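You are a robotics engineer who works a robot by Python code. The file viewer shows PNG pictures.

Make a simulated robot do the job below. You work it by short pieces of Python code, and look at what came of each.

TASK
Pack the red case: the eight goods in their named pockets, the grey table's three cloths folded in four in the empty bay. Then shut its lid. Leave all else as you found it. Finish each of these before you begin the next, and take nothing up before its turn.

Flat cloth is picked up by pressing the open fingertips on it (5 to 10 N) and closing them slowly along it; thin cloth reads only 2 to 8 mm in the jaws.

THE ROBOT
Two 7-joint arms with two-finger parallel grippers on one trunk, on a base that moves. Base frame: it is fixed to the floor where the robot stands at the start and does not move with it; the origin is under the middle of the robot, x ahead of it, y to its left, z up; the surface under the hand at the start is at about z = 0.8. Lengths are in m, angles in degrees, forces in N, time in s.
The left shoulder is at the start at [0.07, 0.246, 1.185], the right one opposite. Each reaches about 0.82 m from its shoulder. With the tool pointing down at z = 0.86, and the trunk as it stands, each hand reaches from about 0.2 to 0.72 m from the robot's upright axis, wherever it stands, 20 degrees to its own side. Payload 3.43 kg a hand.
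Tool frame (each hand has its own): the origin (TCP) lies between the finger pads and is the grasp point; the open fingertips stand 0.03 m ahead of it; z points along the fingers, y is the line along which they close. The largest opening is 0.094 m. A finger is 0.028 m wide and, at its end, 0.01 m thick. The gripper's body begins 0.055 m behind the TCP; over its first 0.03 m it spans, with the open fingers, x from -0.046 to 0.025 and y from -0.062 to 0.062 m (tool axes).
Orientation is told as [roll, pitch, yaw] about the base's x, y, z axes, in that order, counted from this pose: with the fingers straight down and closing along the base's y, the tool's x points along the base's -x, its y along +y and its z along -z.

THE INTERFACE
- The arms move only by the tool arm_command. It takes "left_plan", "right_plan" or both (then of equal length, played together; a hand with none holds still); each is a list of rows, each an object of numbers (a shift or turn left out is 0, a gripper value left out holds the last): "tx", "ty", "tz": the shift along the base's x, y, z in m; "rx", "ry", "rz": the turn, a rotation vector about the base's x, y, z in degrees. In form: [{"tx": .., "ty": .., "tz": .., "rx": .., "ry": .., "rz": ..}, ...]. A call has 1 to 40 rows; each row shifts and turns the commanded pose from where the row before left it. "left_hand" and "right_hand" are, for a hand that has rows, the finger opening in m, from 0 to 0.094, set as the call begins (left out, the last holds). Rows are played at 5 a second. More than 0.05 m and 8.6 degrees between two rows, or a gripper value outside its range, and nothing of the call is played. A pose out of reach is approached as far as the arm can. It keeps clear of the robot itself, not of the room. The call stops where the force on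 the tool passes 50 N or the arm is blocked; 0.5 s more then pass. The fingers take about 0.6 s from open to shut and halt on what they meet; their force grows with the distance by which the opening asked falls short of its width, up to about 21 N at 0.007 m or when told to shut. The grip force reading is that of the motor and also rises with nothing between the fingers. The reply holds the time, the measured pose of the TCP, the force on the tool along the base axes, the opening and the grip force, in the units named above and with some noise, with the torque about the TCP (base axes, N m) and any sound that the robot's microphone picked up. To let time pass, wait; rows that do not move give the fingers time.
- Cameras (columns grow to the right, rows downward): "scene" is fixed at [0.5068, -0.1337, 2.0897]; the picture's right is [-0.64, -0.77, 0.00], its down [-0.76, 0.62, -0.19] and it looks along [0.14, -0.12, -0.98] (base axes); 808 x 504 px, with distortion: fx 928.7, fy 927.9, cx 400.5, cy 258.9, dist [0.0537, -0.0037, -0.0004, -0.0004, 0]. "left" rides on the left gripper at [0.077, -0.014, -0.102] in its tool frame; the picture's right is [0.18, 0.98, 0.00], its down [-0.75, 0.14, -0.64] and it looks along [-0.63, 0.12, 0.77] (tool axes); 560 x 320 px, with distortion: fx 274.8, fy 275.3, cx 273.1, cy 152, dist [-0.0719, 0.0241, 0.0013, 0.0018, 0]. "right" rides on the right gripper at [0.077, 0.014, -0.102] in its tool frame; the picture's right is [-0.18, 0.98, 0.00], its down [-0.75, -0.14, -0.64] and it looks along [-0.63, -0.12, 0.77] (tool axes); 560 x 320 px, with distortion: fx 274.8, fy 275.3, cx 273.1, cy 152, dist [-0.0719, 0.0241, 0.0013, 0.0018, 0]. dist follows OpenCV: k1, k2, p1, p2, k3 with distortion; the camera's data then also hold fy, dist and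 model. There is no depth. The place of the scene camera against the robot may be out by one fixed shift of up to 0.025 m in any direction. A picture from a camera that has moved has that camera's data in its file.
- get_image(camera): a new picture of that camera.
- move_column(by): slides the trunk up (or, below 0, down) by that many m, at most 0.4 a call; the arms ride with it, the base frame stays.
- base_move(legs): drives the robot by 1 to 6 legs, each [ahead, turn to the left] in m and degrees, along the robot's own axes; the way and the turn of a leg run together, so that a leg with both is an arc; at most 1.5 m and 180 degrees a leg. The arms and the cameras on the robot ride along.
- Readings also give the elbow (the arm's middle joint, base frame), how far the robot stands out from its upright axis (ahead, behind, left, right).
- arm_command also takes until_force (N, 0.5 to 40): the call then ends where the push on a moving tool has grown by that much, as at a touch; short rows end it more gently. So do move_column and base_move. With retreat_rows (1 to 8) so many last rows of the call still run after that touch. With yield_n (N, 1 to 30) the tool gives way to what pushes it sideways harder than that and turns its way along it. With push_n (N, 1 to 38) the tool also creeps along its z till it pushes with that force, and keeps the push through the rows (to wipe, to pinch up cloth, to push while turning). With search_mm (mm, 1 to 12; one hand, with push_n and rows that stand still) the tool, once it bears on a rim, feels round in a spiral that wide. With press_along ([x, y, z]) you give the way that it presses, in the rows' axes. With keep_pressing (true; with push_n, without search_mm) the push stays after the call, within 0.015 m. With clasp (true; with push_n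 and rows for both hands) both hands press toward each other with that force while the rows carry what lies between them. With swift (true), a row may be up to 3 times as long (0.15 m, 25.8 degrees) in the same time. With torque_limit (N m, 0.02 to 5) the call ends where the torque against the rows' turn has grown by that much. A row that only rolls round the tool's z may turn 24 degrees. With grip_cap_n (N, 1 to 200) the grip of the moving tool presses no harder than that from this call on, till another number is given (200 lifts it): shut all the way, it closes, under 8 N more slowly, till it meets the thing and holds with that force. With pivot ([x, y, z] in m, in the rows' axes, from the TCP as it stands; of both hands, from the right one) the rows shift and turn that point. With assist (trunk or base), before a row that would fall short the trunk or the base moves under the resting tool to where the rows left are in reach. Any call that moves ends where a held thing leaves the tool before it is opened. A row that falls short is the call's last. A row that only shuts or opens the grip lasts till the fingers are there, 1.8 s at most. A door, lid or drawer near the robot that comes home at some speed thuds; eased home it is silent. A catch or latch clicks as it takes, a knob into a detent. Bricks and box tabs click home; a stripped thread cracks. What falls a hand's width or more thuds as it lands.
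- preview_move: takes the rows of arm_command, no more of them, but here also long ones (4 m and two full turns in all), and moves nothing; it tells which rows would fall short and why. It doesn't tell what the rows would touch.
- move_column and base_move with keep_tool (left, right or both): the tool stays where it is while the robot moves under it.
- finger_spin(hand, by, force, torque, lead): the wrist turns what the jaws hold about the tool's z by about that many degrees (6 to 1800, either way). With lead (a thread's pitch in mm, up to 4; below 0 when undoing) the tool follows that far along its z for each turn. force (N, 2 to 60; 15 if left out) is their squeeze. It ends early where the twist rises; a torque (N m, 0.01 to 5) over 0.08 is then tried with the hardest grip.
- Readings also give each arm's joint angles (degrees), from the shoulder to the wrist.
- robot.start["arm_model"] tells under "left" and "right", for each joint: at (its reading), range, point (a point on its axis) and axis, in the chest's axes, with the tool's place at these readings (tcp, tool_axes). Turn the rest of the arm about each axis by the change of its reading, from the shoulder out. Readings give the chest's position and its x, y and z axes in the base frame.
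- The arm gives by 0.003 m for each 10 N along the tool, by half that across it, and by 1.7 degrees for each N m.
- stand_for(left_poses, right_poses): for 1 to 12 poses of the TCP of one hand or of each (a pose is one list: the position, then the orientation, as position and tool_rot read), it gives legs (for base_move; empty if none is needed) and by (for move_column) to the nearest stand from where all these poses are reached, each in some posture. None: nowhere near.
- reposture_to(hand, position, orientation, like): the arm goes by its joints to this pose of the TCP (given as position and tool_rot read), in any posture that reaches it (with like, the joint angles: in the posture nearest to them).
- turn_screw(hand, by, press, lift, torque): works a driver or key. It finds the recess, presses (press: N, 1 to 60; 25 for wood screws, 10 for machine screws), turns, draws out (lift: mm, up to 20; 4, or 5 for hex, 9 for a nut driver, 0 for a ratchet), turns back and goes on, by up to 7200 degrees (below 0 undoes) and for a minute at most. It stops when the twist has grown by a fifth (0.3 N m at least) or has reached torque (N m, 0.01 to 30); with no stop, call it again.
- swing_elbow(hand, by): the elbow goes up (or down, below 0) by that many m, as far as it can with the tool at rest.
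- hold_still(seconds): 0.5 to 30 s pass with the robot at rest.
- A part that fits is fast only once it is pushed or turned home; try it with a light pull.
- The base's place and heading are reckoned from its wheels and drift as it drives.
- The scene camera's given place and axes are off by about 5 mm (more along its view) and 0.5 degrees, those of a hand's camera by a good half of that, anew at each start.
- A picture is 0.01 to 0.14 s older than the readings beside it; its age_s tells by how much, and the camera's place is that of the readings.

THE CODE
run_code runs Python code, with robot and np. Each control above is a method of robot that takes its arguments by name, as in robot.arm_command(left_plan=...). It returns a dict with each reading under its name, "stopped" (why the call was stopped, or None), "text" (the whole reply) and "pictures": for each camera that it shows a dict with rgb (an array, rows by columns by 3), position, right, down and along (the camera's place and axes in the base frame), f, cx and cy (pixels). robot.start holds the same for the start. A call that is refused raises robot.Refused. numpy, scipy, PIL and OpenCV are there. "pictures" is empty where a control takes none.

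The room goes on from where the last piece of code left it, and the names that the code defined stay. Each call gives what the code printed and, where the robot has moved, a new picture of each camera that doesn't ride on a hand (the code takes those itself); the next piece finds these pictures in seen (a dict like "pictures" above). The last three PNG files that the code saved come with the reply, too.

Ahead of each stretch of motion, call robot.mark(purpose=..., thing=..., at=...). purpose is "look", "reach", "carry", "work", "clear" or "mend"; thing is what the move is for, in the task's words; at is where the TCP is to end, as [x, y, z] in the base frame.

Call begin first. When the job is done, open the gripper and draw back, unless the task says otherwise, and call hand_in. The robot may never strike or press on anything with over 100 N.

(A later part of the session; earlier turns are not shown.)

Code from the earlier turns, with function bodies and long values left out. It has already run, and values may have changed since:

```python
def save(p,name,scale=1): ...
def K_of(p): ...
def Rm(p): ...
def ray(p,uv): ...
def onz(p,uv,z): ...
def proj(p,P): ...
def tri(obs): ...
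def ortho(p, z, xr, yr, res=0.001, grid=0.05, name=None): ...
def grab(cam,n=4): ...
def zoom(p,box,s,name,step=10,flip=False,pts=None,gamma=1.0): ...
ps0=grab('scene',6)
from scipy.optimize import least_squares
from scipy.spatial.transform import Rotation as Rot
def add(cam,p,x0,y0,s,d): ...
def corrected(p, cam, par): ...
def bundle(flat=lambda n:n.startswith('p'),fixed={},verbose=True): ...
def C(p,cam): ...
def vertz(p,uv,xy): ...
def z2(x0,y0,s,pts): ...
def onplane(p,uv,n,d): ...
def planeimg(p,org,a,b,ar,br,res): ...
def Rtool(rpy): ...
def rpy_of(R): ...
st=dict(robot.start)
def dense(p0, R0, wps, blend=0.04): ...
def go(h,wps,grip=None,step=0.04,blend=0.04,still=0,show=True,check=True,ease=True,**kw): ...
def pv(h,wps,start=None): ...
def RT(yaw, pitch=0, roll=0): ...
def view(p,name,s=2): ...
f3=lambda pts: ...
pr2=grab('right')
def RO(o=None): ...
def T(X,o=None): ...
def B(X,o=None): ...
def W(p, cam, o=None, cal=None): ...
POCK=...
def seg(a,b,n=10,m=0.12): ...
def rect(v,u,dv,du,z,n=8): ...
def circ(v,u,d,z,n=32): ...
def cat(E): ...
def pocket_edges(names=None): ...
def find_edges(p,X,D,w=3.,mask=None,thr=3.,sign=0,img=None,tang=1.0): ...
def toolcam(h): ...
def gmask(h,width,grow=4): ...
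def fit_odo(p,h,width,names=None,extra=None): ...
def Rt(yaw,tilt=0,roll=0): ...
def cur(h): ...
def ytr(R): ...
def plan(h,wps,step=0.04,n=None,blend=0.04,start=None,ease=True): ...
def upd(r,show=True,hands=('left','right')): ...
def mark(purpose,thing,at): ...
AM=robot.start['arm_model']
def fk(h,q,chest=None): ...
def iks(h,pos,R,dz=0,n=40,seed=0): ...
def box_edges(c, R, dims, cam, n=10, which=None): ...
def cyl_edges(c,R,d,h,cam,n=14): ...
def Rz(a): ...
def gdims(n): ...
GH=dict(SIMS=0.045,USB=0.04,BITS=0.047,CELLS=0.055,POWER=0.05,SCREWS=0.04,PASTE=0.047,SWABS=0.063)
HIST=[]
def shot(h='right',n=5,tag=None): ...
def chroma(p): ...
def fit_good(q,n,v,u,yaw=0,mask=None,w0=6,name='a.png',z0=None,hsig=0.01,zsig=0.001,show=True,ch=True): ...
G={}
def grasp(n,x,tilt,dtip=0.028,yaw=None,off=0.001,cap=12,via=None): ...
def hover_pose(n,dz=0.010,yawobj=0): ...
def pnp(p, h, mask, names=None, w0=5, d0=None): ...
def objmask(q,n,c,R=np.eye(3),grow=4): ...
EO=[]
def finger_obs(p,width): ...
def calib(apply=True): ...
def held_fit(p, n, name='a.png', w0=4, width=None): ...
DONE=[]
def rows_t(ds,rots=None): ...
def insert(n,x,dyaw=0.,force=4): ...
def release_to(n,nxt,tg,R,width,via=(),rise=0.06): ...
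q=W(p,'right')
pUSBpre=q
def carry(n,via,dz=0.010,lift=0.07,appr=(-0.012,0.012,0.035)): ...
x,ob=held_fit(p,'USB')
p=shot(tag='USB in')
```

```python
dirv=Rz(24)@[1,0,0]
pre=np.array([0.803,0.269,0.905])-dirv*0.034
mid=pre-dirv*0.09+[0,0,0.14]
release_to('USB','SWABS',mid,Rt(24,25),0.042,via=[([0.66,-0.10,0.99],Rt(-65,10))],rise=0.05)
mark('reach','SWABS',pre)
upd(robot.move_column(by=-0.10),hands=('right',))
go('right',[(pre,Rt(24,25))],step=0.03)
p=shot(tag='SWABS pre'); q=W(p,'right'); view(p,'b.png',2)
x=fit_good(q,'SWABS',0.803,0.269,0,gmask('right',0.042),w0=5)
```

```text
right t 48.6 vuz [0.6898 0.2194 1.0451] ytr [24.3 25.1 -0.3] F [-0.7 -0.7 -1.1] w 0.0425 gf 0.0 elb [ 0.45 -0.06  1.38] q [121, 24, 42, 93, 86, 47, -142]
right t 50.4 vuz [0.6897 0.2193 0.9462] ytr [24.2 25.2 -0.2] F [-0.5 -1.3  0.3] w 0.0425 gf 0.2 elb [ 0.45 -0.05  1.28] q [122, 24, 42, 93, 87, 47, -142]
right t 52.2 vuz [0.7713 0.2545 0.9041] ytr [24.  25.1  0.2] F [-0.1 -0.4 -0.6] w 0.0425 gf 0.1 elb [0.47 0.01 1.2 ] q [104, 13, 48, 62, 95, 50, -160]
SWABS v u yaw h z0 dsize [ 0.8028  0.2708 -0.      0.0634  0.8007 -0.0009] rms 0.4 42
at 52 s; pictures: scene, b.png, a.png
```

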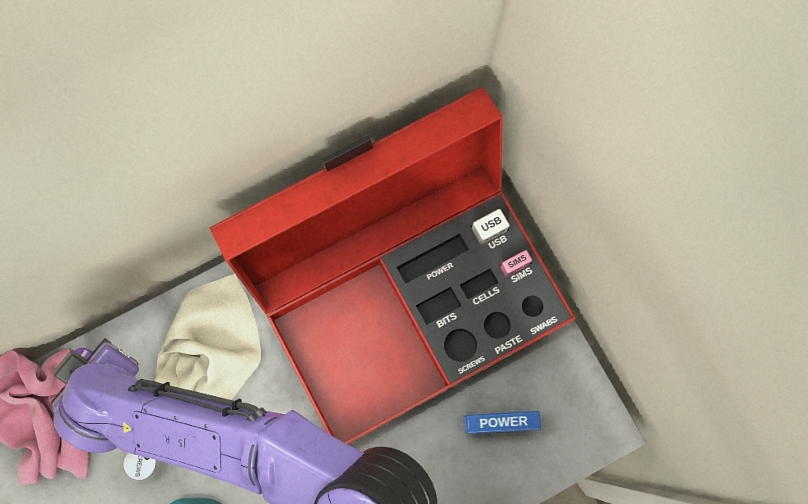

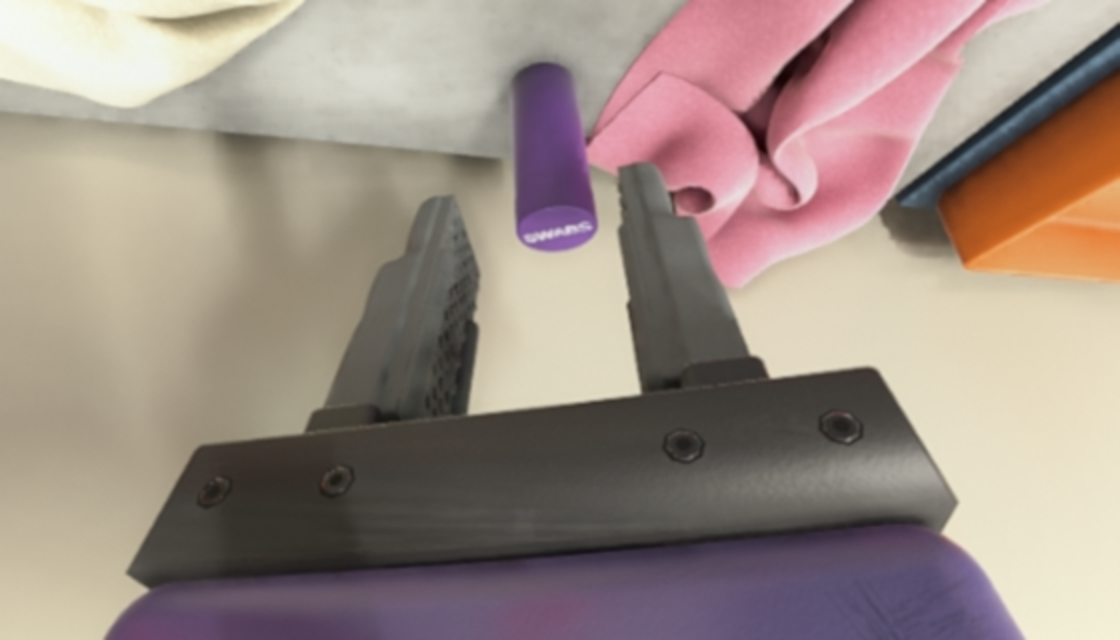

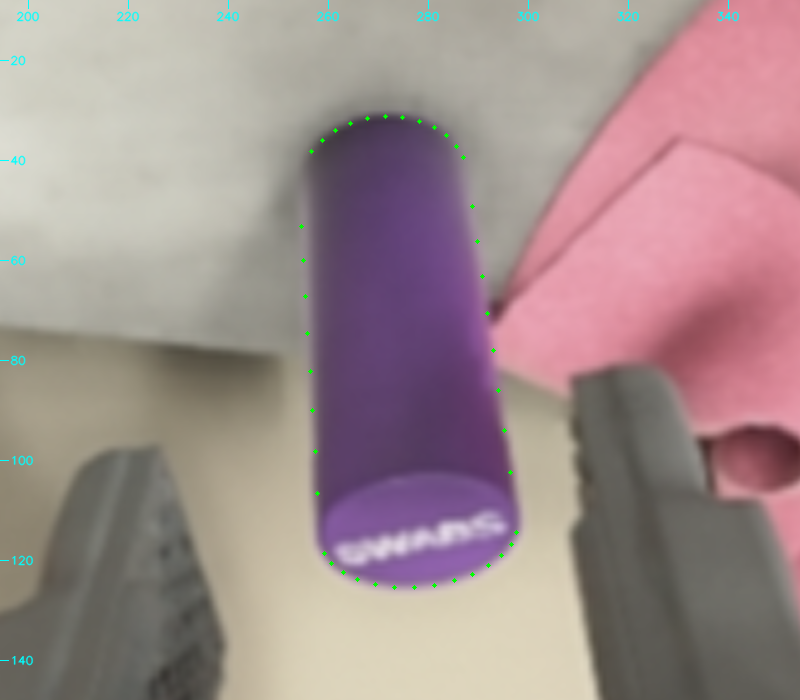

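```python
grasp('SWABS',x,25,dtip=0.034,yaw=24,off=0.0)
assert abs(st['right_grip_width']-gdims('SWABS')[0])<0.003
p=carry('SWABS',[([0.70,0.19,0.96],Rt(10,25)),([0.59,-0.12,0.965],Rt(-75,25))],lift=0.035,appr=(-0.005,0.015,0.03))
view(p,'b.png',2)
x,ob=held_fit(p,'SWABS')
```

```text
right t 53.8 vuz [0.7953 0.2678 0.8676] ytr [24.1 24.8 -0.2] F [-0.5 -1.1 -0.6] w 0.0425 gf 0.0 elb [0.47 0.04 1.16] q [94, 6, 51, 45, 98, 51, -169]
right t 55.3 vuz [0.7954 0.2675 0.8674] ytr [24.1 24.8 -0.2] F [-0.7 -1.5 -0.9] w 0.0263 gf 12.7 elb [0.47 0.04 1.16] q [94, 6, 51, 45, 98, 51, -169]
right t 60.3 vuz [ 0.5854 -0.2736  0.925 ] ytr [-90.2  25.2   0. ] F [-1.2 -0.5 -1.1] w 0.0263 gf 12.2 elb [ 0.32 -0.22  1.3 ] q [160, 54, -16, 101, 76, 70, -80]
pnp [ 0.0003 -0.0008 -0.0003] [0.0144 0.0127 0.0185] 12 0.12
SWABS v u yaw h z0 dsize [ 0.5847 -0.2808  0.      0.0637  0.8577 -0.0006] rms 0.36 28
pred [ 0.5854 -0.2821  0.8583] offset to pocket (mm) [-0.84  0.34] yaw 0.0
at 60 s; pictures: scene, b.png, a.png
```

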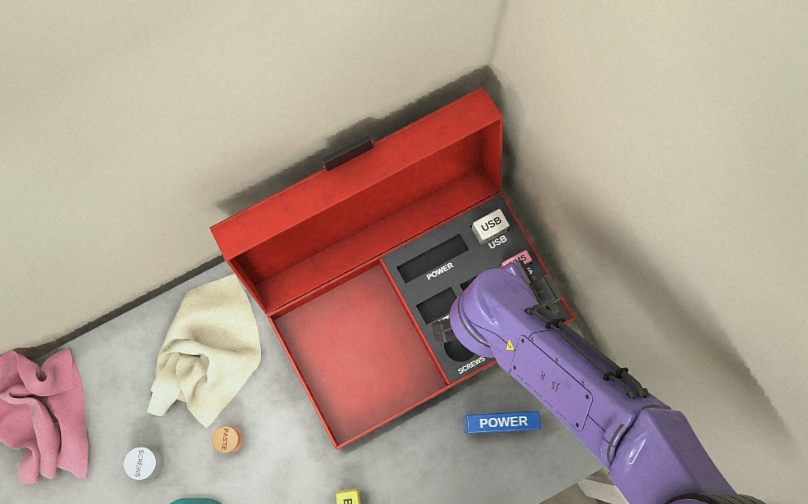

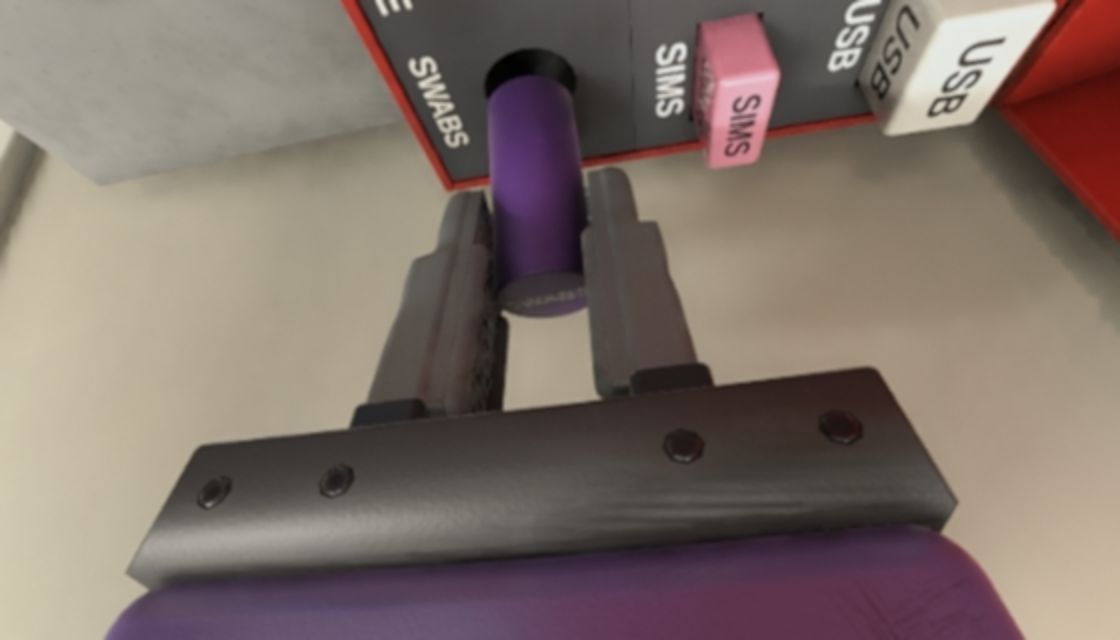

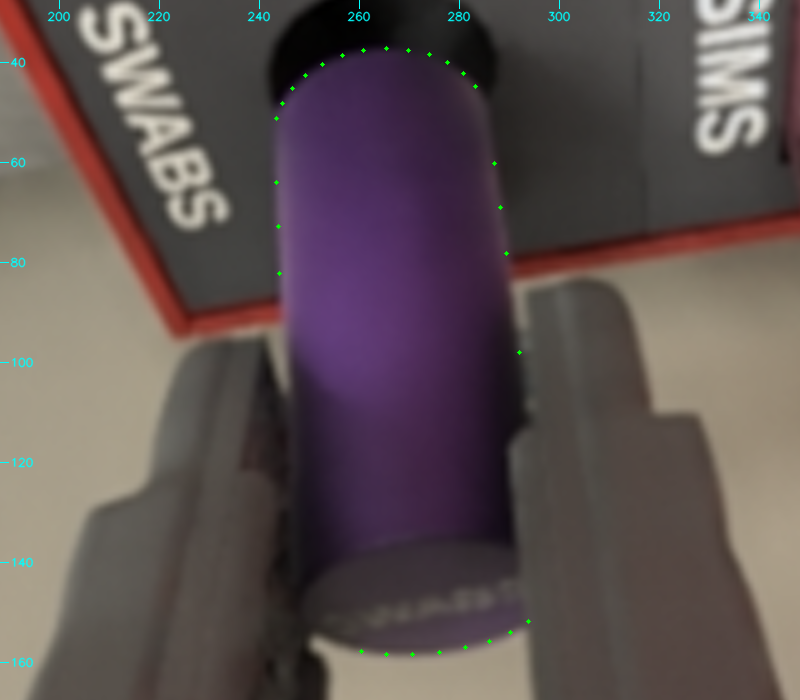

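```python
insert('SWABS',x)
p=shot(tag='SWABS in'); zoom(p,(180,20,380,180),4,'a.png',step=20);
```

```text
STOPPED: stopped in row 10 (right hand): the force on the tool changed by as much as was asked; the commanded pose now lies on the row's line, as far along as the tool got
stopped in row 10 (right hand): the force on the tool changed by as much as was asked; the commanded pose now lies on the row's line, as far along as the tool got
right t 63.0 vuz [ 0.5866 -0.2731  0.8912] ytr [-90.2  25.2   0.1] F [-1.3 -0.5 -0.7] w 0.0263 gf 12.0 elb [ 0.33 -0.23  1.28] q [153, 57, -12, 100, 74, 67, -76]
bottom now at 0.8239
at 63 s; pictures: scene, a.png
```

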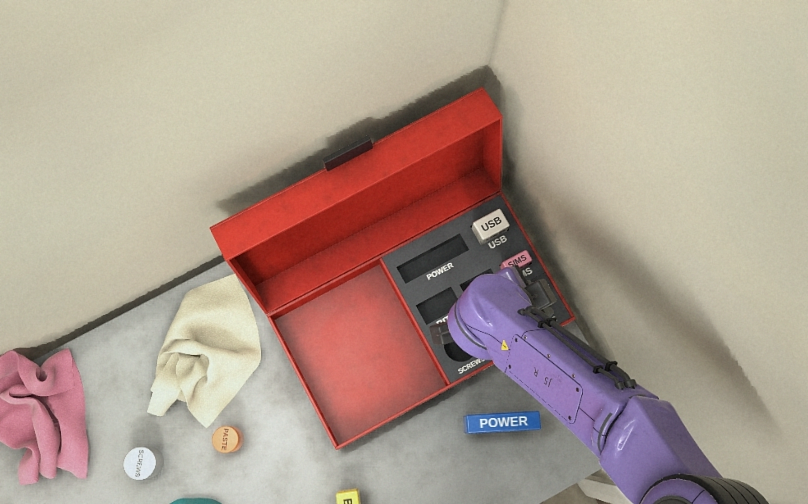

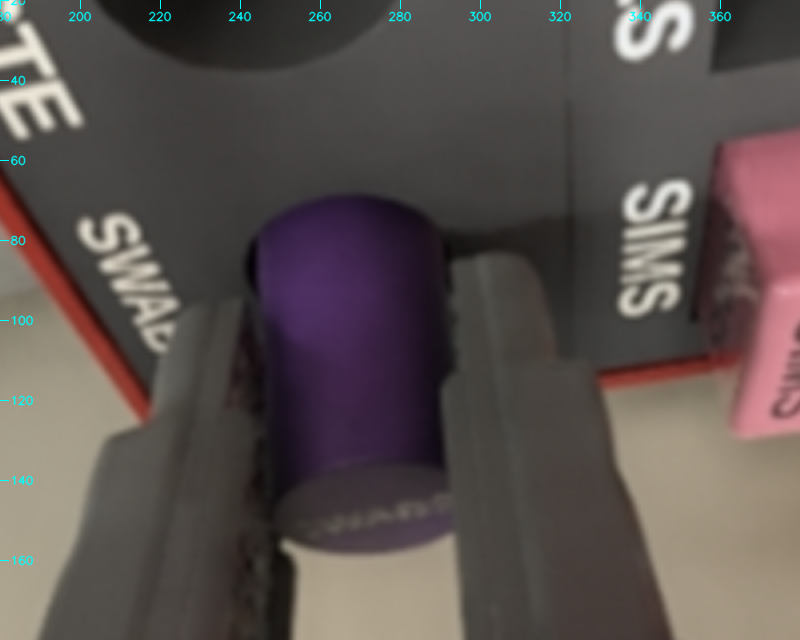

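```python
tg=np.array([0.4825,0.413,0.903])
release_to('SWABS','CELLS',tg,Rt(-101,4),0.040,via=[([0.58,-0.15,0.945],Rt(-92,18)),([0.50,0.33,0.935],Rt(-100,5))],rise=0.045)
p=shot(tag='CELLS pre'); q=W(p,'right'); view(p,'b.png',2)
x=fit_good(q,'CELLS',0.4814,0.4058,-11,gmask('right',0.04),w0=4)
```

```text
right t 68.4 vuz [0.4819 0.413  0.9028] ytr [-101.     3.9    0. ] F [-1.5  0.5 -0.4] w 0.0403 gf 0.1 elb [0.43 0.13 1.24] q [110, -12, 56, 76, 101, 77, -16]
CELLS v u yaw h z0 dsize [  0.482    0.4035 -14.8361   0.0548   0.8008  -0.0009] rms 0.17 60
at 68 s; pictures: scene, b.png, a.png
```

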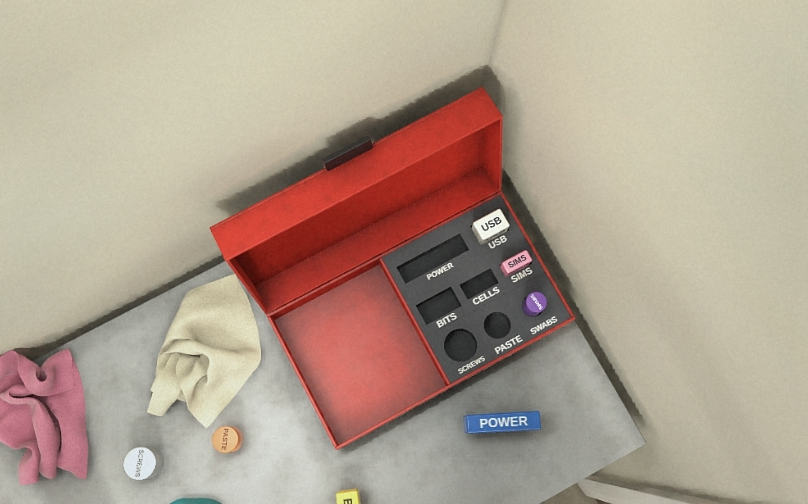

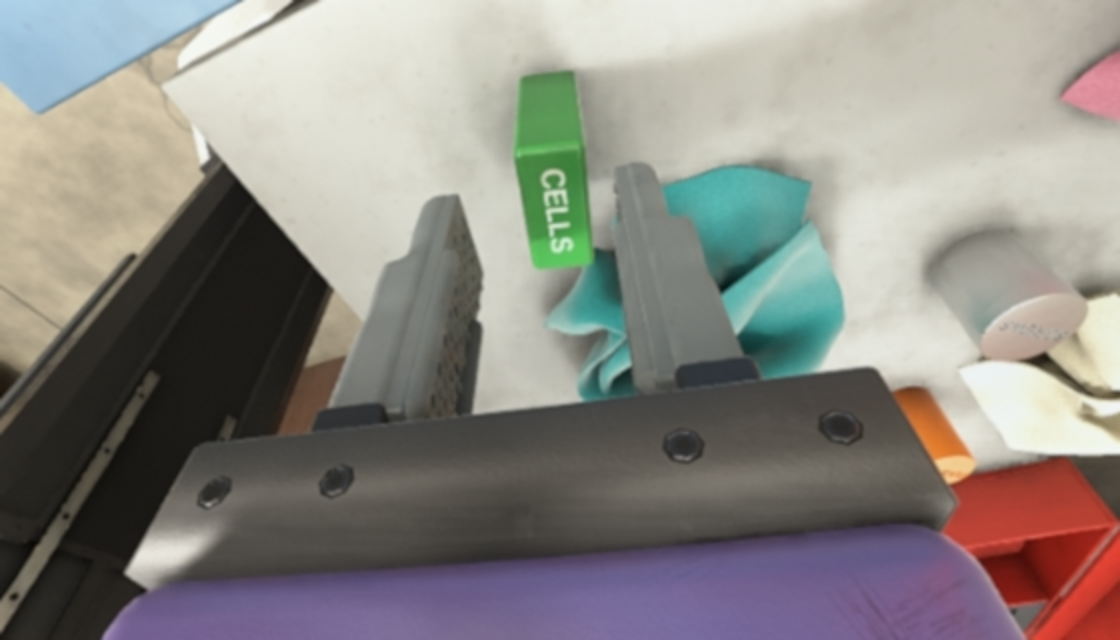

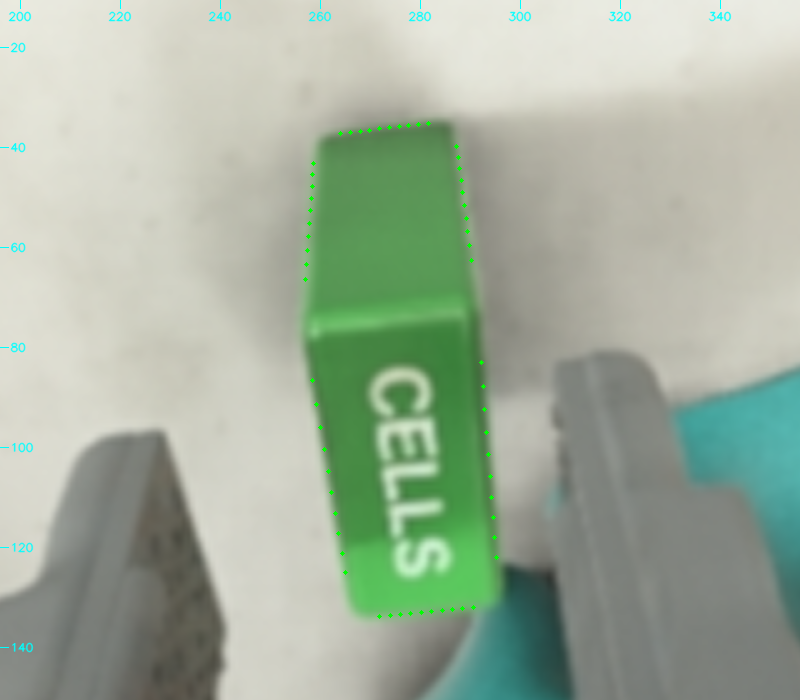

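```python
grasp('CELLS',x,4,dtip=0.030,off=0.0)
assert abs(st['right_grip_width']-gdims('CELLS')[0])<0.003
p=carry('CELLS',[([0.61,-0.08,0.947],Rt(-92,4))],lift=0.075,appr=(-0.004,0.02,0.025))
view(p,'b.png',2)
x,ob=held_fit(p,'CELLS')
```

```text
right t 69.9 vuz [0.4826 0.405  0.8617] ytr [-104.9    3.9    0. ] F [-0.8  0.4 -0.7] w 0.0403 gf 0.0 elb [0.44 0.13 1.21] q [106, -12, 54, 76, 100, 73, -10]
right t 71.2 vuz [0.4823 0.4048 0.862 ] ytr [-104.9    3.9    0. ] F [ 0.2  0.1 -0.3] w 0.0207 gf 12.5 elb [0.44 0.13 1.21] q [106, -12, 54, 76, 100, 73, -10]
right t 75.9 vuz [ 0.6458 -0.2328  0.9192] ytr [-90.    3.8   0.2] F [-0.6 -0.4 -1.1] w 0.0204 gf 12.2 elb [ 0.34 -0.24  1.24] q [143, 66, 10, 83, 89, 78, -101]
pnp [ 0.0014 -0.0006  0.0002] [-0.0891 -0.153  -0.1266] 74 0.17
CELLS v u yaw h z0 dsize [ 0.6449 -0.233  -3.9684  0.056   0.8576 -0.0018] rms 0.49 34
pred [ 0.646  -0.2341  0.858 ] offset to pocket (mm) [-0.67  0.28] yaw -3.97
at 76 s; pictures: scene, b.png, a.png
```

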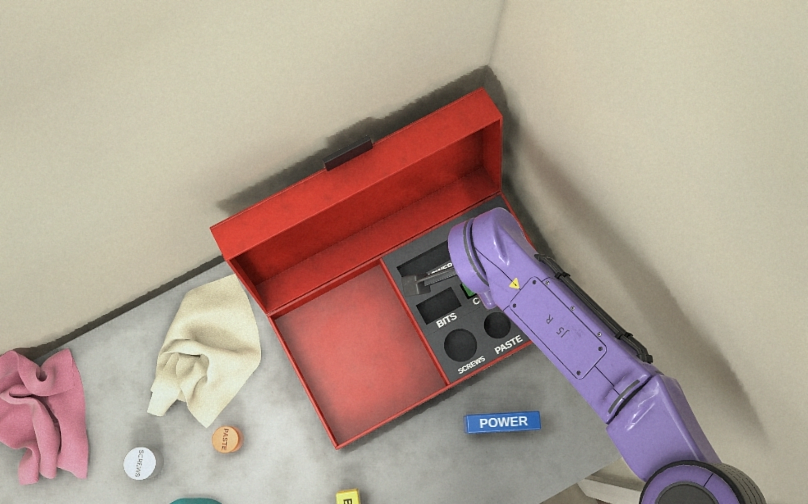

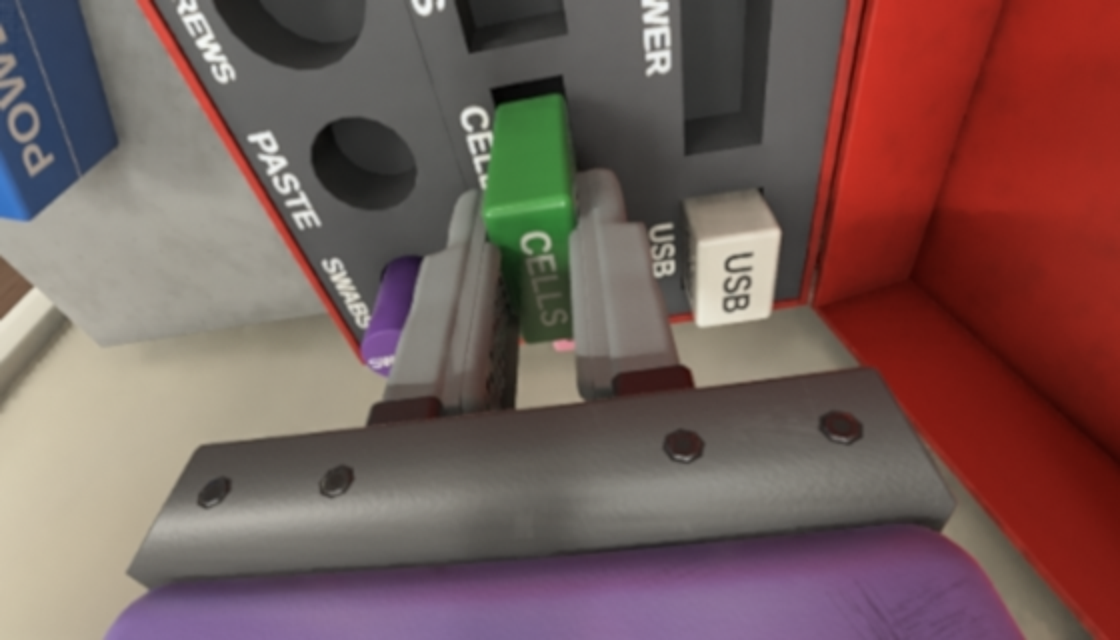

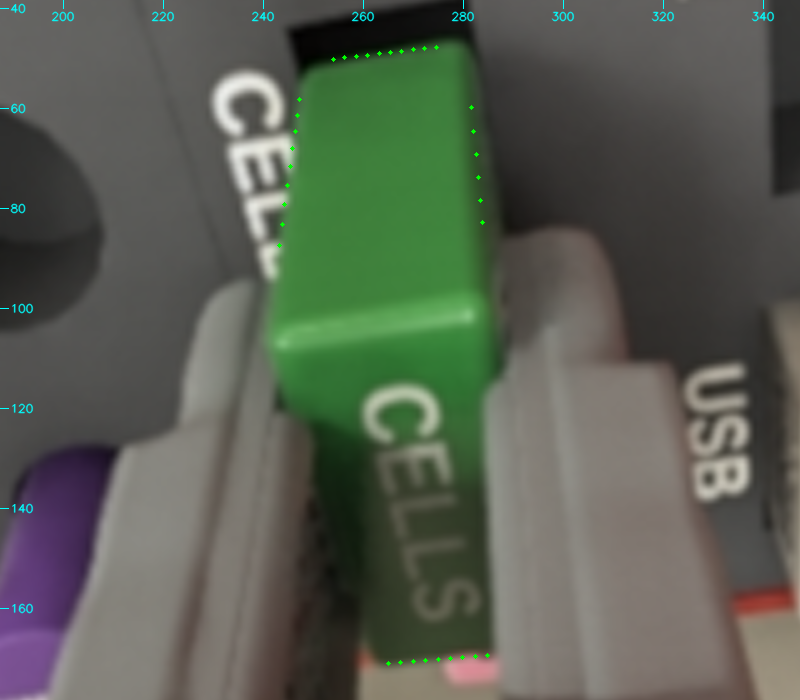

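```python
def fit_held(q,n,c,mask,w0=4,name='a.png',ch=True):
    img=chroma(q) if ch else None
    d=np.array(gdims(n)); x=np.array([c[0],c[1],0,GH[n],c[2],-0.0004]); x0=x.copy()
    for w in(w0,w0,2,1.5):
        if len(d)==2:
            wh=box_edges((x[0],x[1],x[4]),Rz(x[2]),(*d,x[3]),q['position'])[2]
            f=lambda x:box_edges((x[0],x[1],x[4]),Rz(x[2]),(*(d+x[5]),x[3]),q['position'],which=wh)[:2]
        else: f=lambda x:cyl_edges((x[0],x[1],x[4]),np.eye(3),d[0]+x[5],x[3],q['position'])
        e,nn,ok=find_edges(q,*f(x),w=w,mask=mask,img=img)
        s=least_squares(lambda x:np.r_[((proj(q,f(x)[0])-e)*nn).sum(1)[ok]*0.6,(x-x0)/[0.001,0.002,0.25,0.0007,0.0007,0.0003]*0.5],x,x_scale=[1e-3,1e-3,1,1e-3,1e-3,1e-3]); x=s.x
    uv=proj(q,f(x)[0]); c=np.nanmean(uv,0); zoom(q,(c[0]-80,c[1]-70,c[0]+80,c[1]+70),5,name,pts=uv[ok],step=20)
    print(n,x,'rms',np.sqrt(np.mean(s.fun**2)).round(2),ok.sum()); return x
def held_fit(p,n,name='a.png',w0=4,ch=True):
    pp,Rr=cur('right'); cobj=pp+Rr@G[n]['c']; q=W(p,'right'); gm=gmask('right',st['right_grip_width'],3)
    m=gm|objmask(q,n,cobj,grow=6)
    for k in DONE: m|=objmask(q,k,(POCK[k][0],POCK[k][1],0.823),grow=5)
    d,ob,r=pnp(p,'right',m,[k for k in POCK if k not in DONE],w0=3); print('pnp',d[:3],np.degrees(d[3:]),len(ob[0]),round(r,2))
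    q2=corrected(q,'right',d)
    c2=Rm(q2).T@(Rm(q)@(cobj-q['position']))+q2['position']
    x=fit_held(q2,n,c2,gm,w0,name,ch)
    print('pred',cobj,c2,'offset to pocket (mm)',((x[:2]-POCK[n][:2])*1000).round(2),'yaw',x[2].round(2))
    return x,ob
x,ob=held_fit(p,'CELLS')
```

```text
pnp [ 0.0014 -0.0006  0.0002] [-0.0891 -0.153  -0.1266] 74 0.17
CELLS [ 0.646  -0.2335 -0.1642  0.0556  0.8574 -0.0014] rms 0.44 32
pred [ 0.646  -0.2341  0.858 ] [ 0.6468 -0.2343  0.8576] offset to pocket (mm) [ 0.4  -0.23] yaw -0.16
at 76 s; pictures: a.png
```

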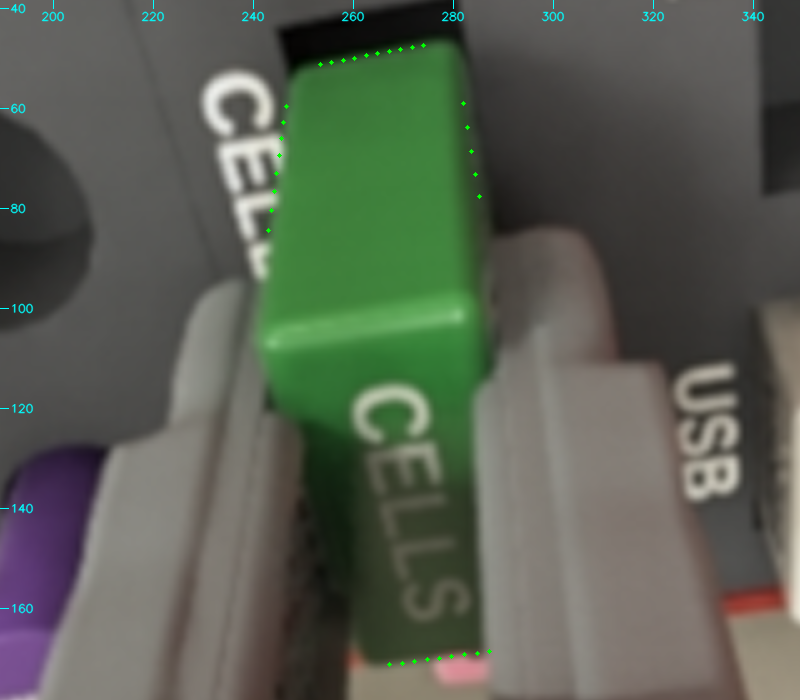

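```python
x[0]+=0.0002
insert('CELLS',x)
p=shot(tag='CELLS in'); zoom(p,(180,20,380,180),4,'a.png',step=20);
SC=W(ps0,'scene'); GH['POWER']=0.05
xp=fit_good(SC,'POWER',0.4715,-0.172,-25,None,w0=3,name='b.png',hsig=0.002)
xp2=fit_good(W(pr2,'right'),'POWER',0.4715,-0.172,-25,None,w0=3,name='c.png')
```

```text
STOPPED: stopped in row 10 (right hand): the force on the tool changed by as much as was asked; the commanded pose now lies on the row's line, as far along as the tool got
stopped in row 10 (right hand): the force on the tool changed by as much as was asked; the commanded pose now lies on the row's line, as far along as the tool got
right t 78.7 vuz [ 0.6457 -0.2324  0.8862] ytr [-90.    3.9   0.2] F [-0.6  0.1 -0.5] w 0.0204 gf 12.0 elb [ 0.34 -0.24  1.22] q [136, 66, 13, 82, 90, 73, -99]
bottom now at 0.8244
POWER v u yaw h z0 dsize [  0.4705  -0.1743 -25.0254   0.0296   0.8008  -0.0002] rms 0.65 60
POWER v u yaw h z0 dsize [  0.4699  -0.1698 -25.1487   0.0593   0.801   -0.    ] rms 0.18 30
at 79 s; pictures: scene, a.png, b.png, c.png
```

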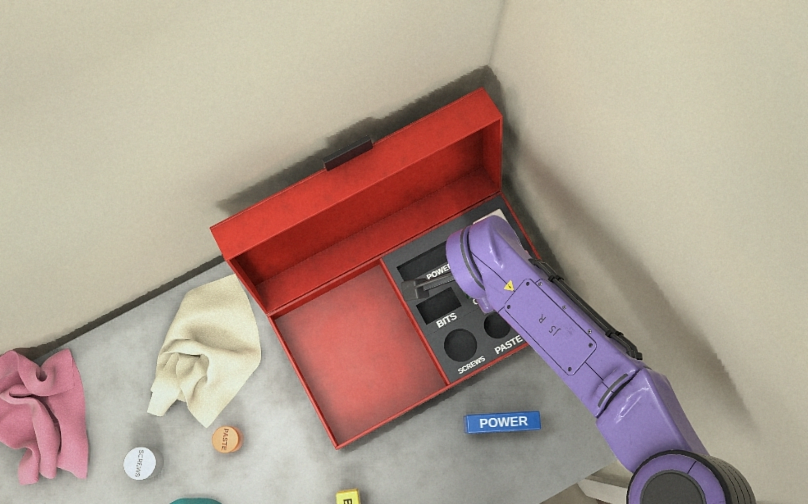

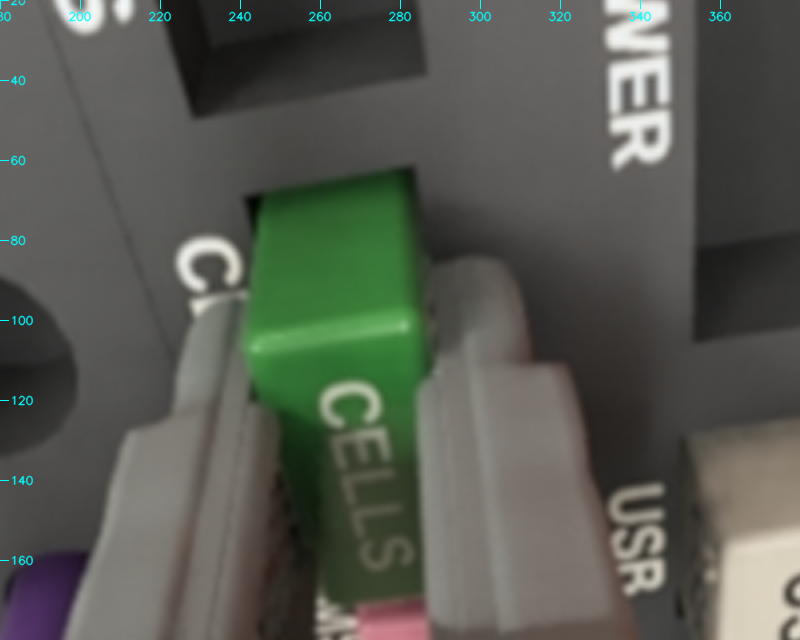

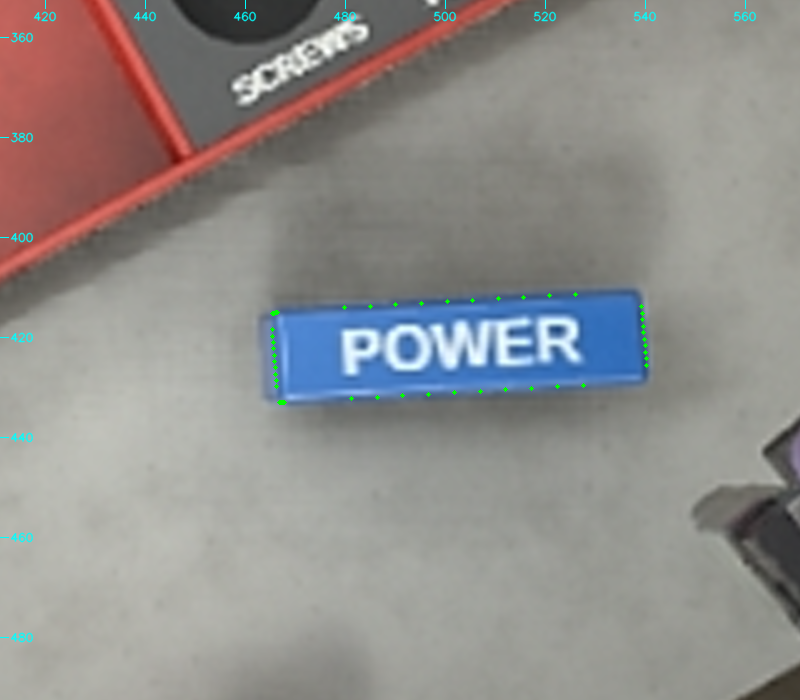

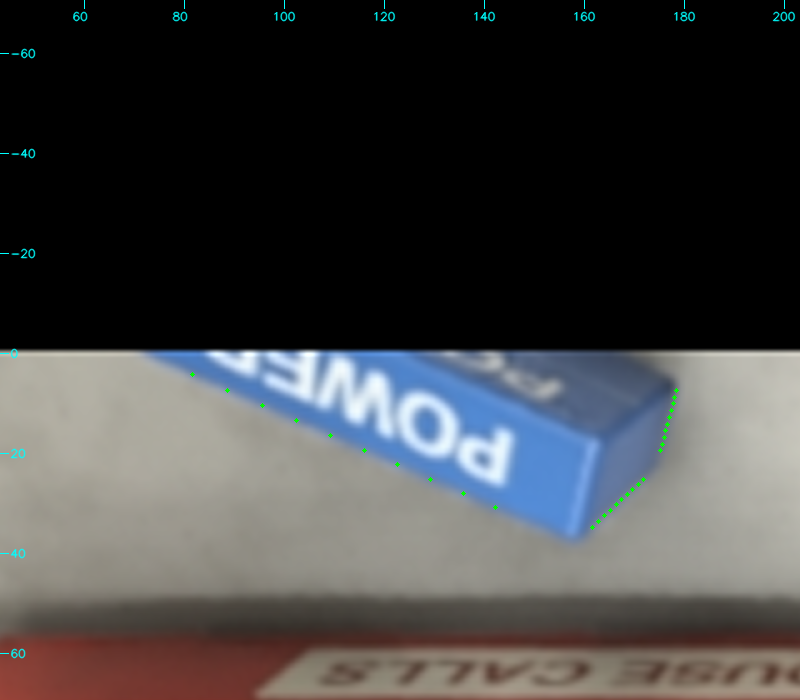

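```python
def simq(h,q0,wps,chest=None,start=None,wts=np.ones(7)):
    q=np.array(q0,float); p0,R0,_=fk(h,q,chest); t,X,sl=dense(p0,R0,wps,0.03); lo,hi=np.array(AM[h]['range']).T; out=[]
    for i in range(0,400,6):
        Rg=sl(t[i]).as_matrix()
        for it in range(2):
            p,R,pts=fk(h,q,chest); J=np.zeros((6,7))
            for j in range(7):
                d=q.copy();d[j]+=0.01;p2,R2,_=fk(h,d,chest);J[:,j]=np.r_[p2-p,Rot.from_matrix(R2@R.T).as_rotvec()]/0.01
            e=np.r_[X[i]-p,Rot.from_matrix(Rg@R.T).as_rotvec()]
            w=wts.copy(); dq=w*(np.linalg.pinv(J*w)@e)
            bad=((q+dq>hi-1)&(dq>0))|((q+dq<lo+1)&(dq<0))
            if bad.any(): w[bad]=1e-3; dq=w*(np.linalg.pinv(J*w,1e-3)@e)
            q=np.clip(q+dq,lo,hi)
        out.append((q.copy(),fk(h,q,chest)[2][3]))
    return out
for a,b,wp in [('CELLS pre','CELLS hover',[([0.4823,0.405,0.93],Rt(-105,4)),([0.61,-0.08,0.947],Rt(-92,4)),([0.6458,-0.2328,0.9192],Rt(-90,4))])]:
    s0=[h for h in HIST if h[0]==a][0][4]; s1=[h for h in HIST if h[0]==b][0][4]
    o=simq('right',s0['right_joint angles'],wp); print(o[-1][0].round(0),o[-1][1].round(2),s1['right_joint angles'],T(s1['right_elbow']).round(2))
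for dz in(0,0.1):
    print(dz)
    for q_,e in iks('right',np.array([0.476,-0.155,0.905]),Rt(-115,0),dz,14): print(q_.round(0),e.round(2))
```

```text
[ 144.   65.   10.   84.   89.   78. -100.] [ 0.34 -0.24  1.24] [143.4, 65.6, 10.0, 83.1, 88.8, 77.8, -100.8] [ 0.34 -0.24  1.24]
0
[ 47. 111. 115. 128. -65. -81. 170.] [ 0.2  -0.29  1.22]
[ 27. 116. 130. 128. -63. -70. 165.] [ 0.21 -0.28  1.26]
[ 143.  125.   40.  128.  -65. -132. -172.] [ 0.17 -0.27  1.02]
[ 144.  125.   40.  128.  -65. -133. -172.] [ 0.17 -0.26  1.02]
[  2. 131. 144. 128.  99.  50. -53.] [ 0.25 -0.23  1.33]
[ -2. 135. 145. 128. -51. -46. 149.] [ 0.26 -0.21  1.35]
[ -3. 136. 145. 128. 108.  44. -55.] [ 0.26 -0.21  1.35]
[-12. 146. 147. 128. -36. -34. 133.] [ 0.29 -0.17  1.38]
[160.  23. -34. 128.  -9. -27. 108.] [ 0.32 -0.11  1.39]
[ 147.    6.  -38.  128. -152.   31. -130.] [ 0.37 -0.02  1.38]
0.1
[ 60. 101.  88. 121.  58.  71. -50.] [ 0.22 -0.3   1.27]
[ 58. 101.  90. 121.  58.  70. -49.] [ 0.23 -0.3   1.27]
[ 44. 101. 102. 121. -82. -68. 169.] [ 0.23 -0.29  1.28]
[ 26. 102. 118. 121.  64.  64. -46.] [ 0.24 -0.29  1.29]
[156.  56. -27. 121. -72. -35. 160.] [ 0.32 -0.23  1.38]
at 79 s; pictures: none, as the robot has not moved
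```

```python
def simrep(h,wps,q0=None,dz=0,every=8):
    o=simq(h,st[h+'_joint angles'] if q0 is None else q0,wps,np.array(st['chest position'])+[0,0,dz])
    E=np.array([a[1] for a in o]); i=E[:,1].argmin()
    for a in o[::every]+[o[-1]]: print(a[0].round(0),a[1].round(2))
    print('min elbow u',E[i].round(3)); return o[-1][0]
p0=cur('right')[0]
simrep('right',[(p0+[0,0,0.045],None),([0.478,-0.153,0.905],Rt(-115,0)),([0.473,-0.164,0.86],None),([0.473,-0.164,0.94],None),([0.70,-0.18,0.945],Rt(-90,0)),([0.705,-0.188,0.885],None)]);
```

```text
[136.  66.  13.  82.  90.  73. -99.] [ 0.34 -0.24  1.22]
[157.  70.   1.  93.  83.  81. -93.] [ 0.31 -0.26  1.24]
[168.  49. -24. 111. 108.  55. -74.] [ 0.29 -0.22  1.32]
[168.  37. -33. 126. 121.  36. -61.] [ 0.29 -0.18  1.37]
[169.  38. -35. 127. 121.  34. -61.] [ 0.29 -0.18  1.36]
[167.  28. -33. 122. 141.  40. -82.] [ 0.29 -0.14  1.39]
[157.  33. -22. 105. 139.  50. -92.] [ 0.34 -0.15  1.36]
[ 143.   36.  -11.   85.  137.   61. -105.] [ 0.38 -0.15  1.32]
[ 128.   38.   -3.   69.  138.   64. -114.] [ 0.42 -0.14  1.27]
[ 124.   38.   -1.   67.  139.   62. -114.] [ 0.42 -0.14  1.26]
min elbow u [ 0.292 -0.268  1.233]
at 79 s; pictures: none, as the robot has not moved
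```

```python
tg=np.array([0.478,-0.153,0.905])
simrep('right',[(tg,Rt(-115,0)),([0.473,-0.164,0.86],None),([0.473,-0.164,0.94],None),([0.70,-0.18,0.945],Rt(-90,0)),([0.705,-0.188,0.885],None)],dz=0.09,every=12);
mark('clear','CELLS',cur('right')[0]+[0,0,0.09])
upd(robot.arm_command(right_plan=[dict(tx=0.)],right_hand=0.040),show=False); DONE.append('CELLS')
upd(robot.move_column(by=0.09),hands=('right',))
mark('reach','POWER',tg)
go('right',[([0.51,-0.16,0.935],Rt(-110,0)),(tg,Rt(-115,0))])
p=shot(tag='POWER pre'); q=W(p,'right'); view(p,'b.png',2)
GH['POWER']=0.058
x=fit_good(q,'POWER',0.470,-0.171,-25,gmask('right',0.04),w0=4)
```

```text
[136.  66.  13.  82.  90.  73. -99.] [ 0.34 -0.24  1.31]
[169.  75. -19. 106.  77.  68. -69.] [ 0.28 -0.28  1.31]
[166.  68. -32. 119.  77.  46. -39.] [ 0.29 -0.27  1.33]
[169.  55. -33. 122.  95.  43. -48.] [ 0.29 -0.24  1.39]
[147.  61.  -4.  99.  98.  57. -73.] [ 0.34 -0.24  1.34]
[ 117.   52.   20.   69.  112.   65. -102.] [ 0.41 -0.19  1.3 ]
[ 104.   49.   25.   59.  117.   62. -105.] [ 0.43 -0.17  1.27]
min elbow u [ 0.284 -0.275  1.306]
right t 81.0 vuz [ 0.6457 -0.2321  0.9757] ytr [-90.    3.9   0.2] F [-0.2 -0.9 -0.4] w 0.0403 gf 0.0 elb [ 0.34 -0.24  1.31] q [136, 66, 13, 82, 90, 73, -99]
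right t 83.1 vuz [ 0.478  -0.1527  0.9055] ytr [-114.9    0.1   -0.1] F [-0.6  0.3 -0.3] w 0.0403 gf 0.1 elb [ 0.31 -0.24  1.37] q [160, 57, -28, 122, 89, 39, -39]
POWER v u yaw h z0 dsize [  0.471   -0.1705 -25.3367   0.0574   0.8002  -0.0013] rms 0.27 60
at 83 s; pictures: scene, b.png, a.png
```

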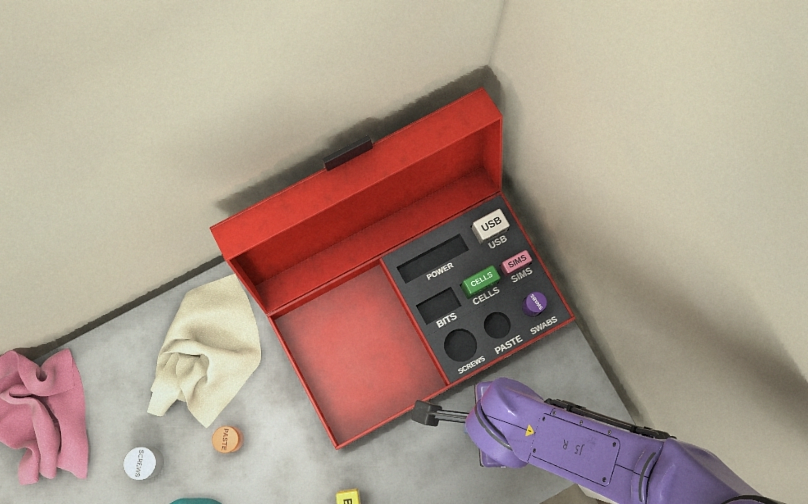

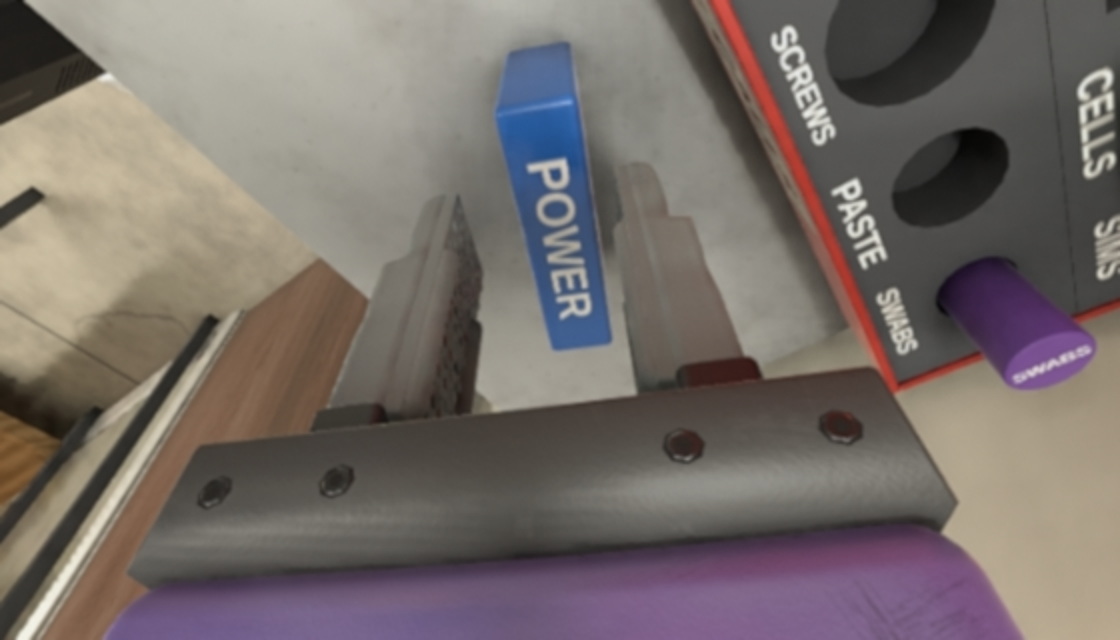

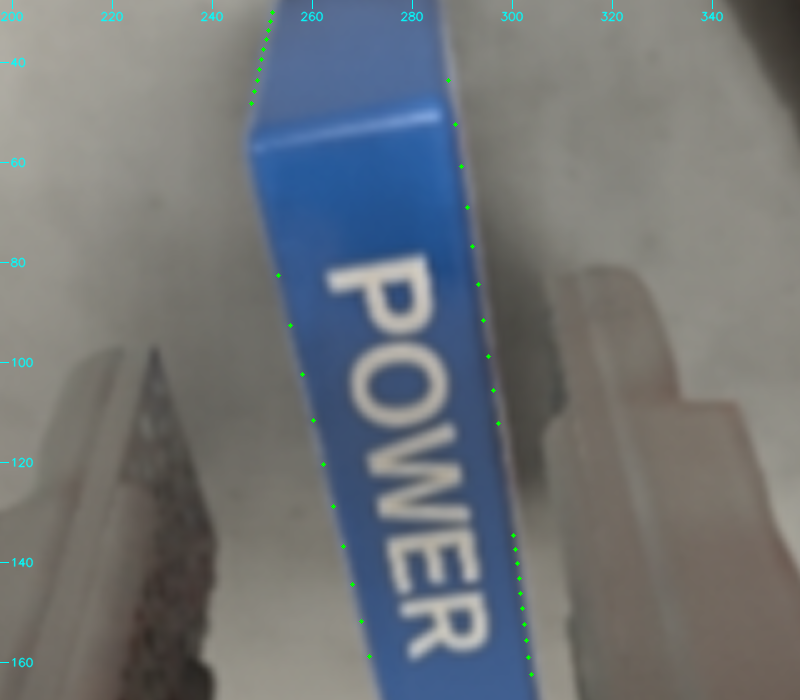

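```python
grasp('POWER',x,0,dtip=0.030,off=0.006,cap=15)
assert abs(st['right_grip_width']-gdims('POWER')[0])<0.003
via=[([0.56,-0.13,0.955],Rt(-102,0)),([0.68,-0.155,0.955],Rt(-90,0))]
simrep('right',[(cur('right')[0]+[0,0,0.075],None)]+via+[([0.705,-0.19,0.92],None)],every=16)
p=carry('POWER',via,lift=0.075,appr=(-0.002,0.006,0.02))
view(p,'b.png',2)
x,ob=held_fit(p,'POWER')
```

```text
right t 84.7 vuz [ 0.4734 -0.1657  0.8602] ytr [-115.3    0.1   -0.1] F [-0.6  0.1 -0.2] w 0.0403 gf 0.1 elb [ 0.33 -0.24  1.34] q [148, 60, -24, 116, 86, 32, -35]
right t 85.5 vuz [ 0.4735 -0.1655  0.8603] ytr [-115.3    0.1   -0.1] F [-0.8 -0.2  0.4] w 0.0278 gf 14.1 elb [ 0.33 -0.24  1.34] q [148, 60, -24, 116, 86, 33, -35]
Traceback (most recent call last):
  File "code38", line 3, in <module>
    assert abs(st['right_grip_width']-gdims('POWER')[0])<0.003
           ^^^^^^^^^^^^^^^^^^^^^^^^^^^^^^^^^^^^^^^^^^^^^^^^^^^
AssertionError
at 86 s; pictures: scene
```

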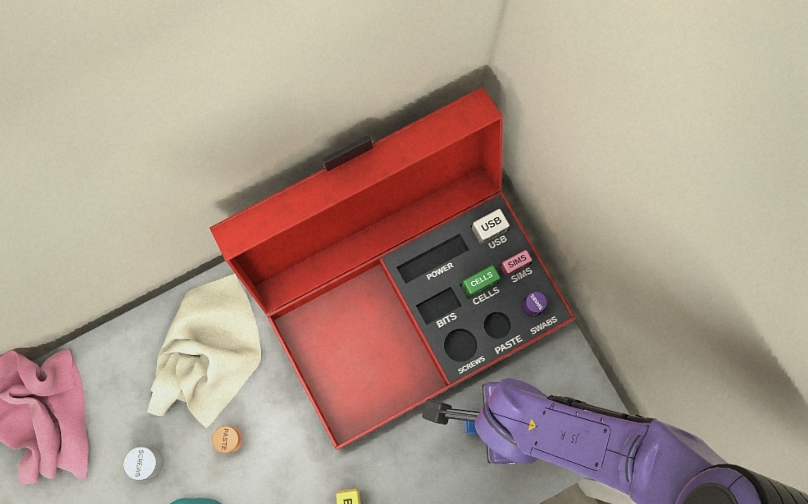

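```python
upd(robot.hold_still(seconds=0.5),hands=('right',))
p=shot(tag='POWER held'); view(p,'b.png',2)
```

```text
right t 86.0 vuz [ 0.4736 -0.1655  0.8603] ytr [-115.3    0.1   -0.1] F [-0.7  0.3  0.5] w 0.0278 gf 13.8 elb [ 0.33 -0.24  1.34] q [148, 60, -24, 116, 86, 33, -35]
at 86 s; pictures: scene, b.png
```

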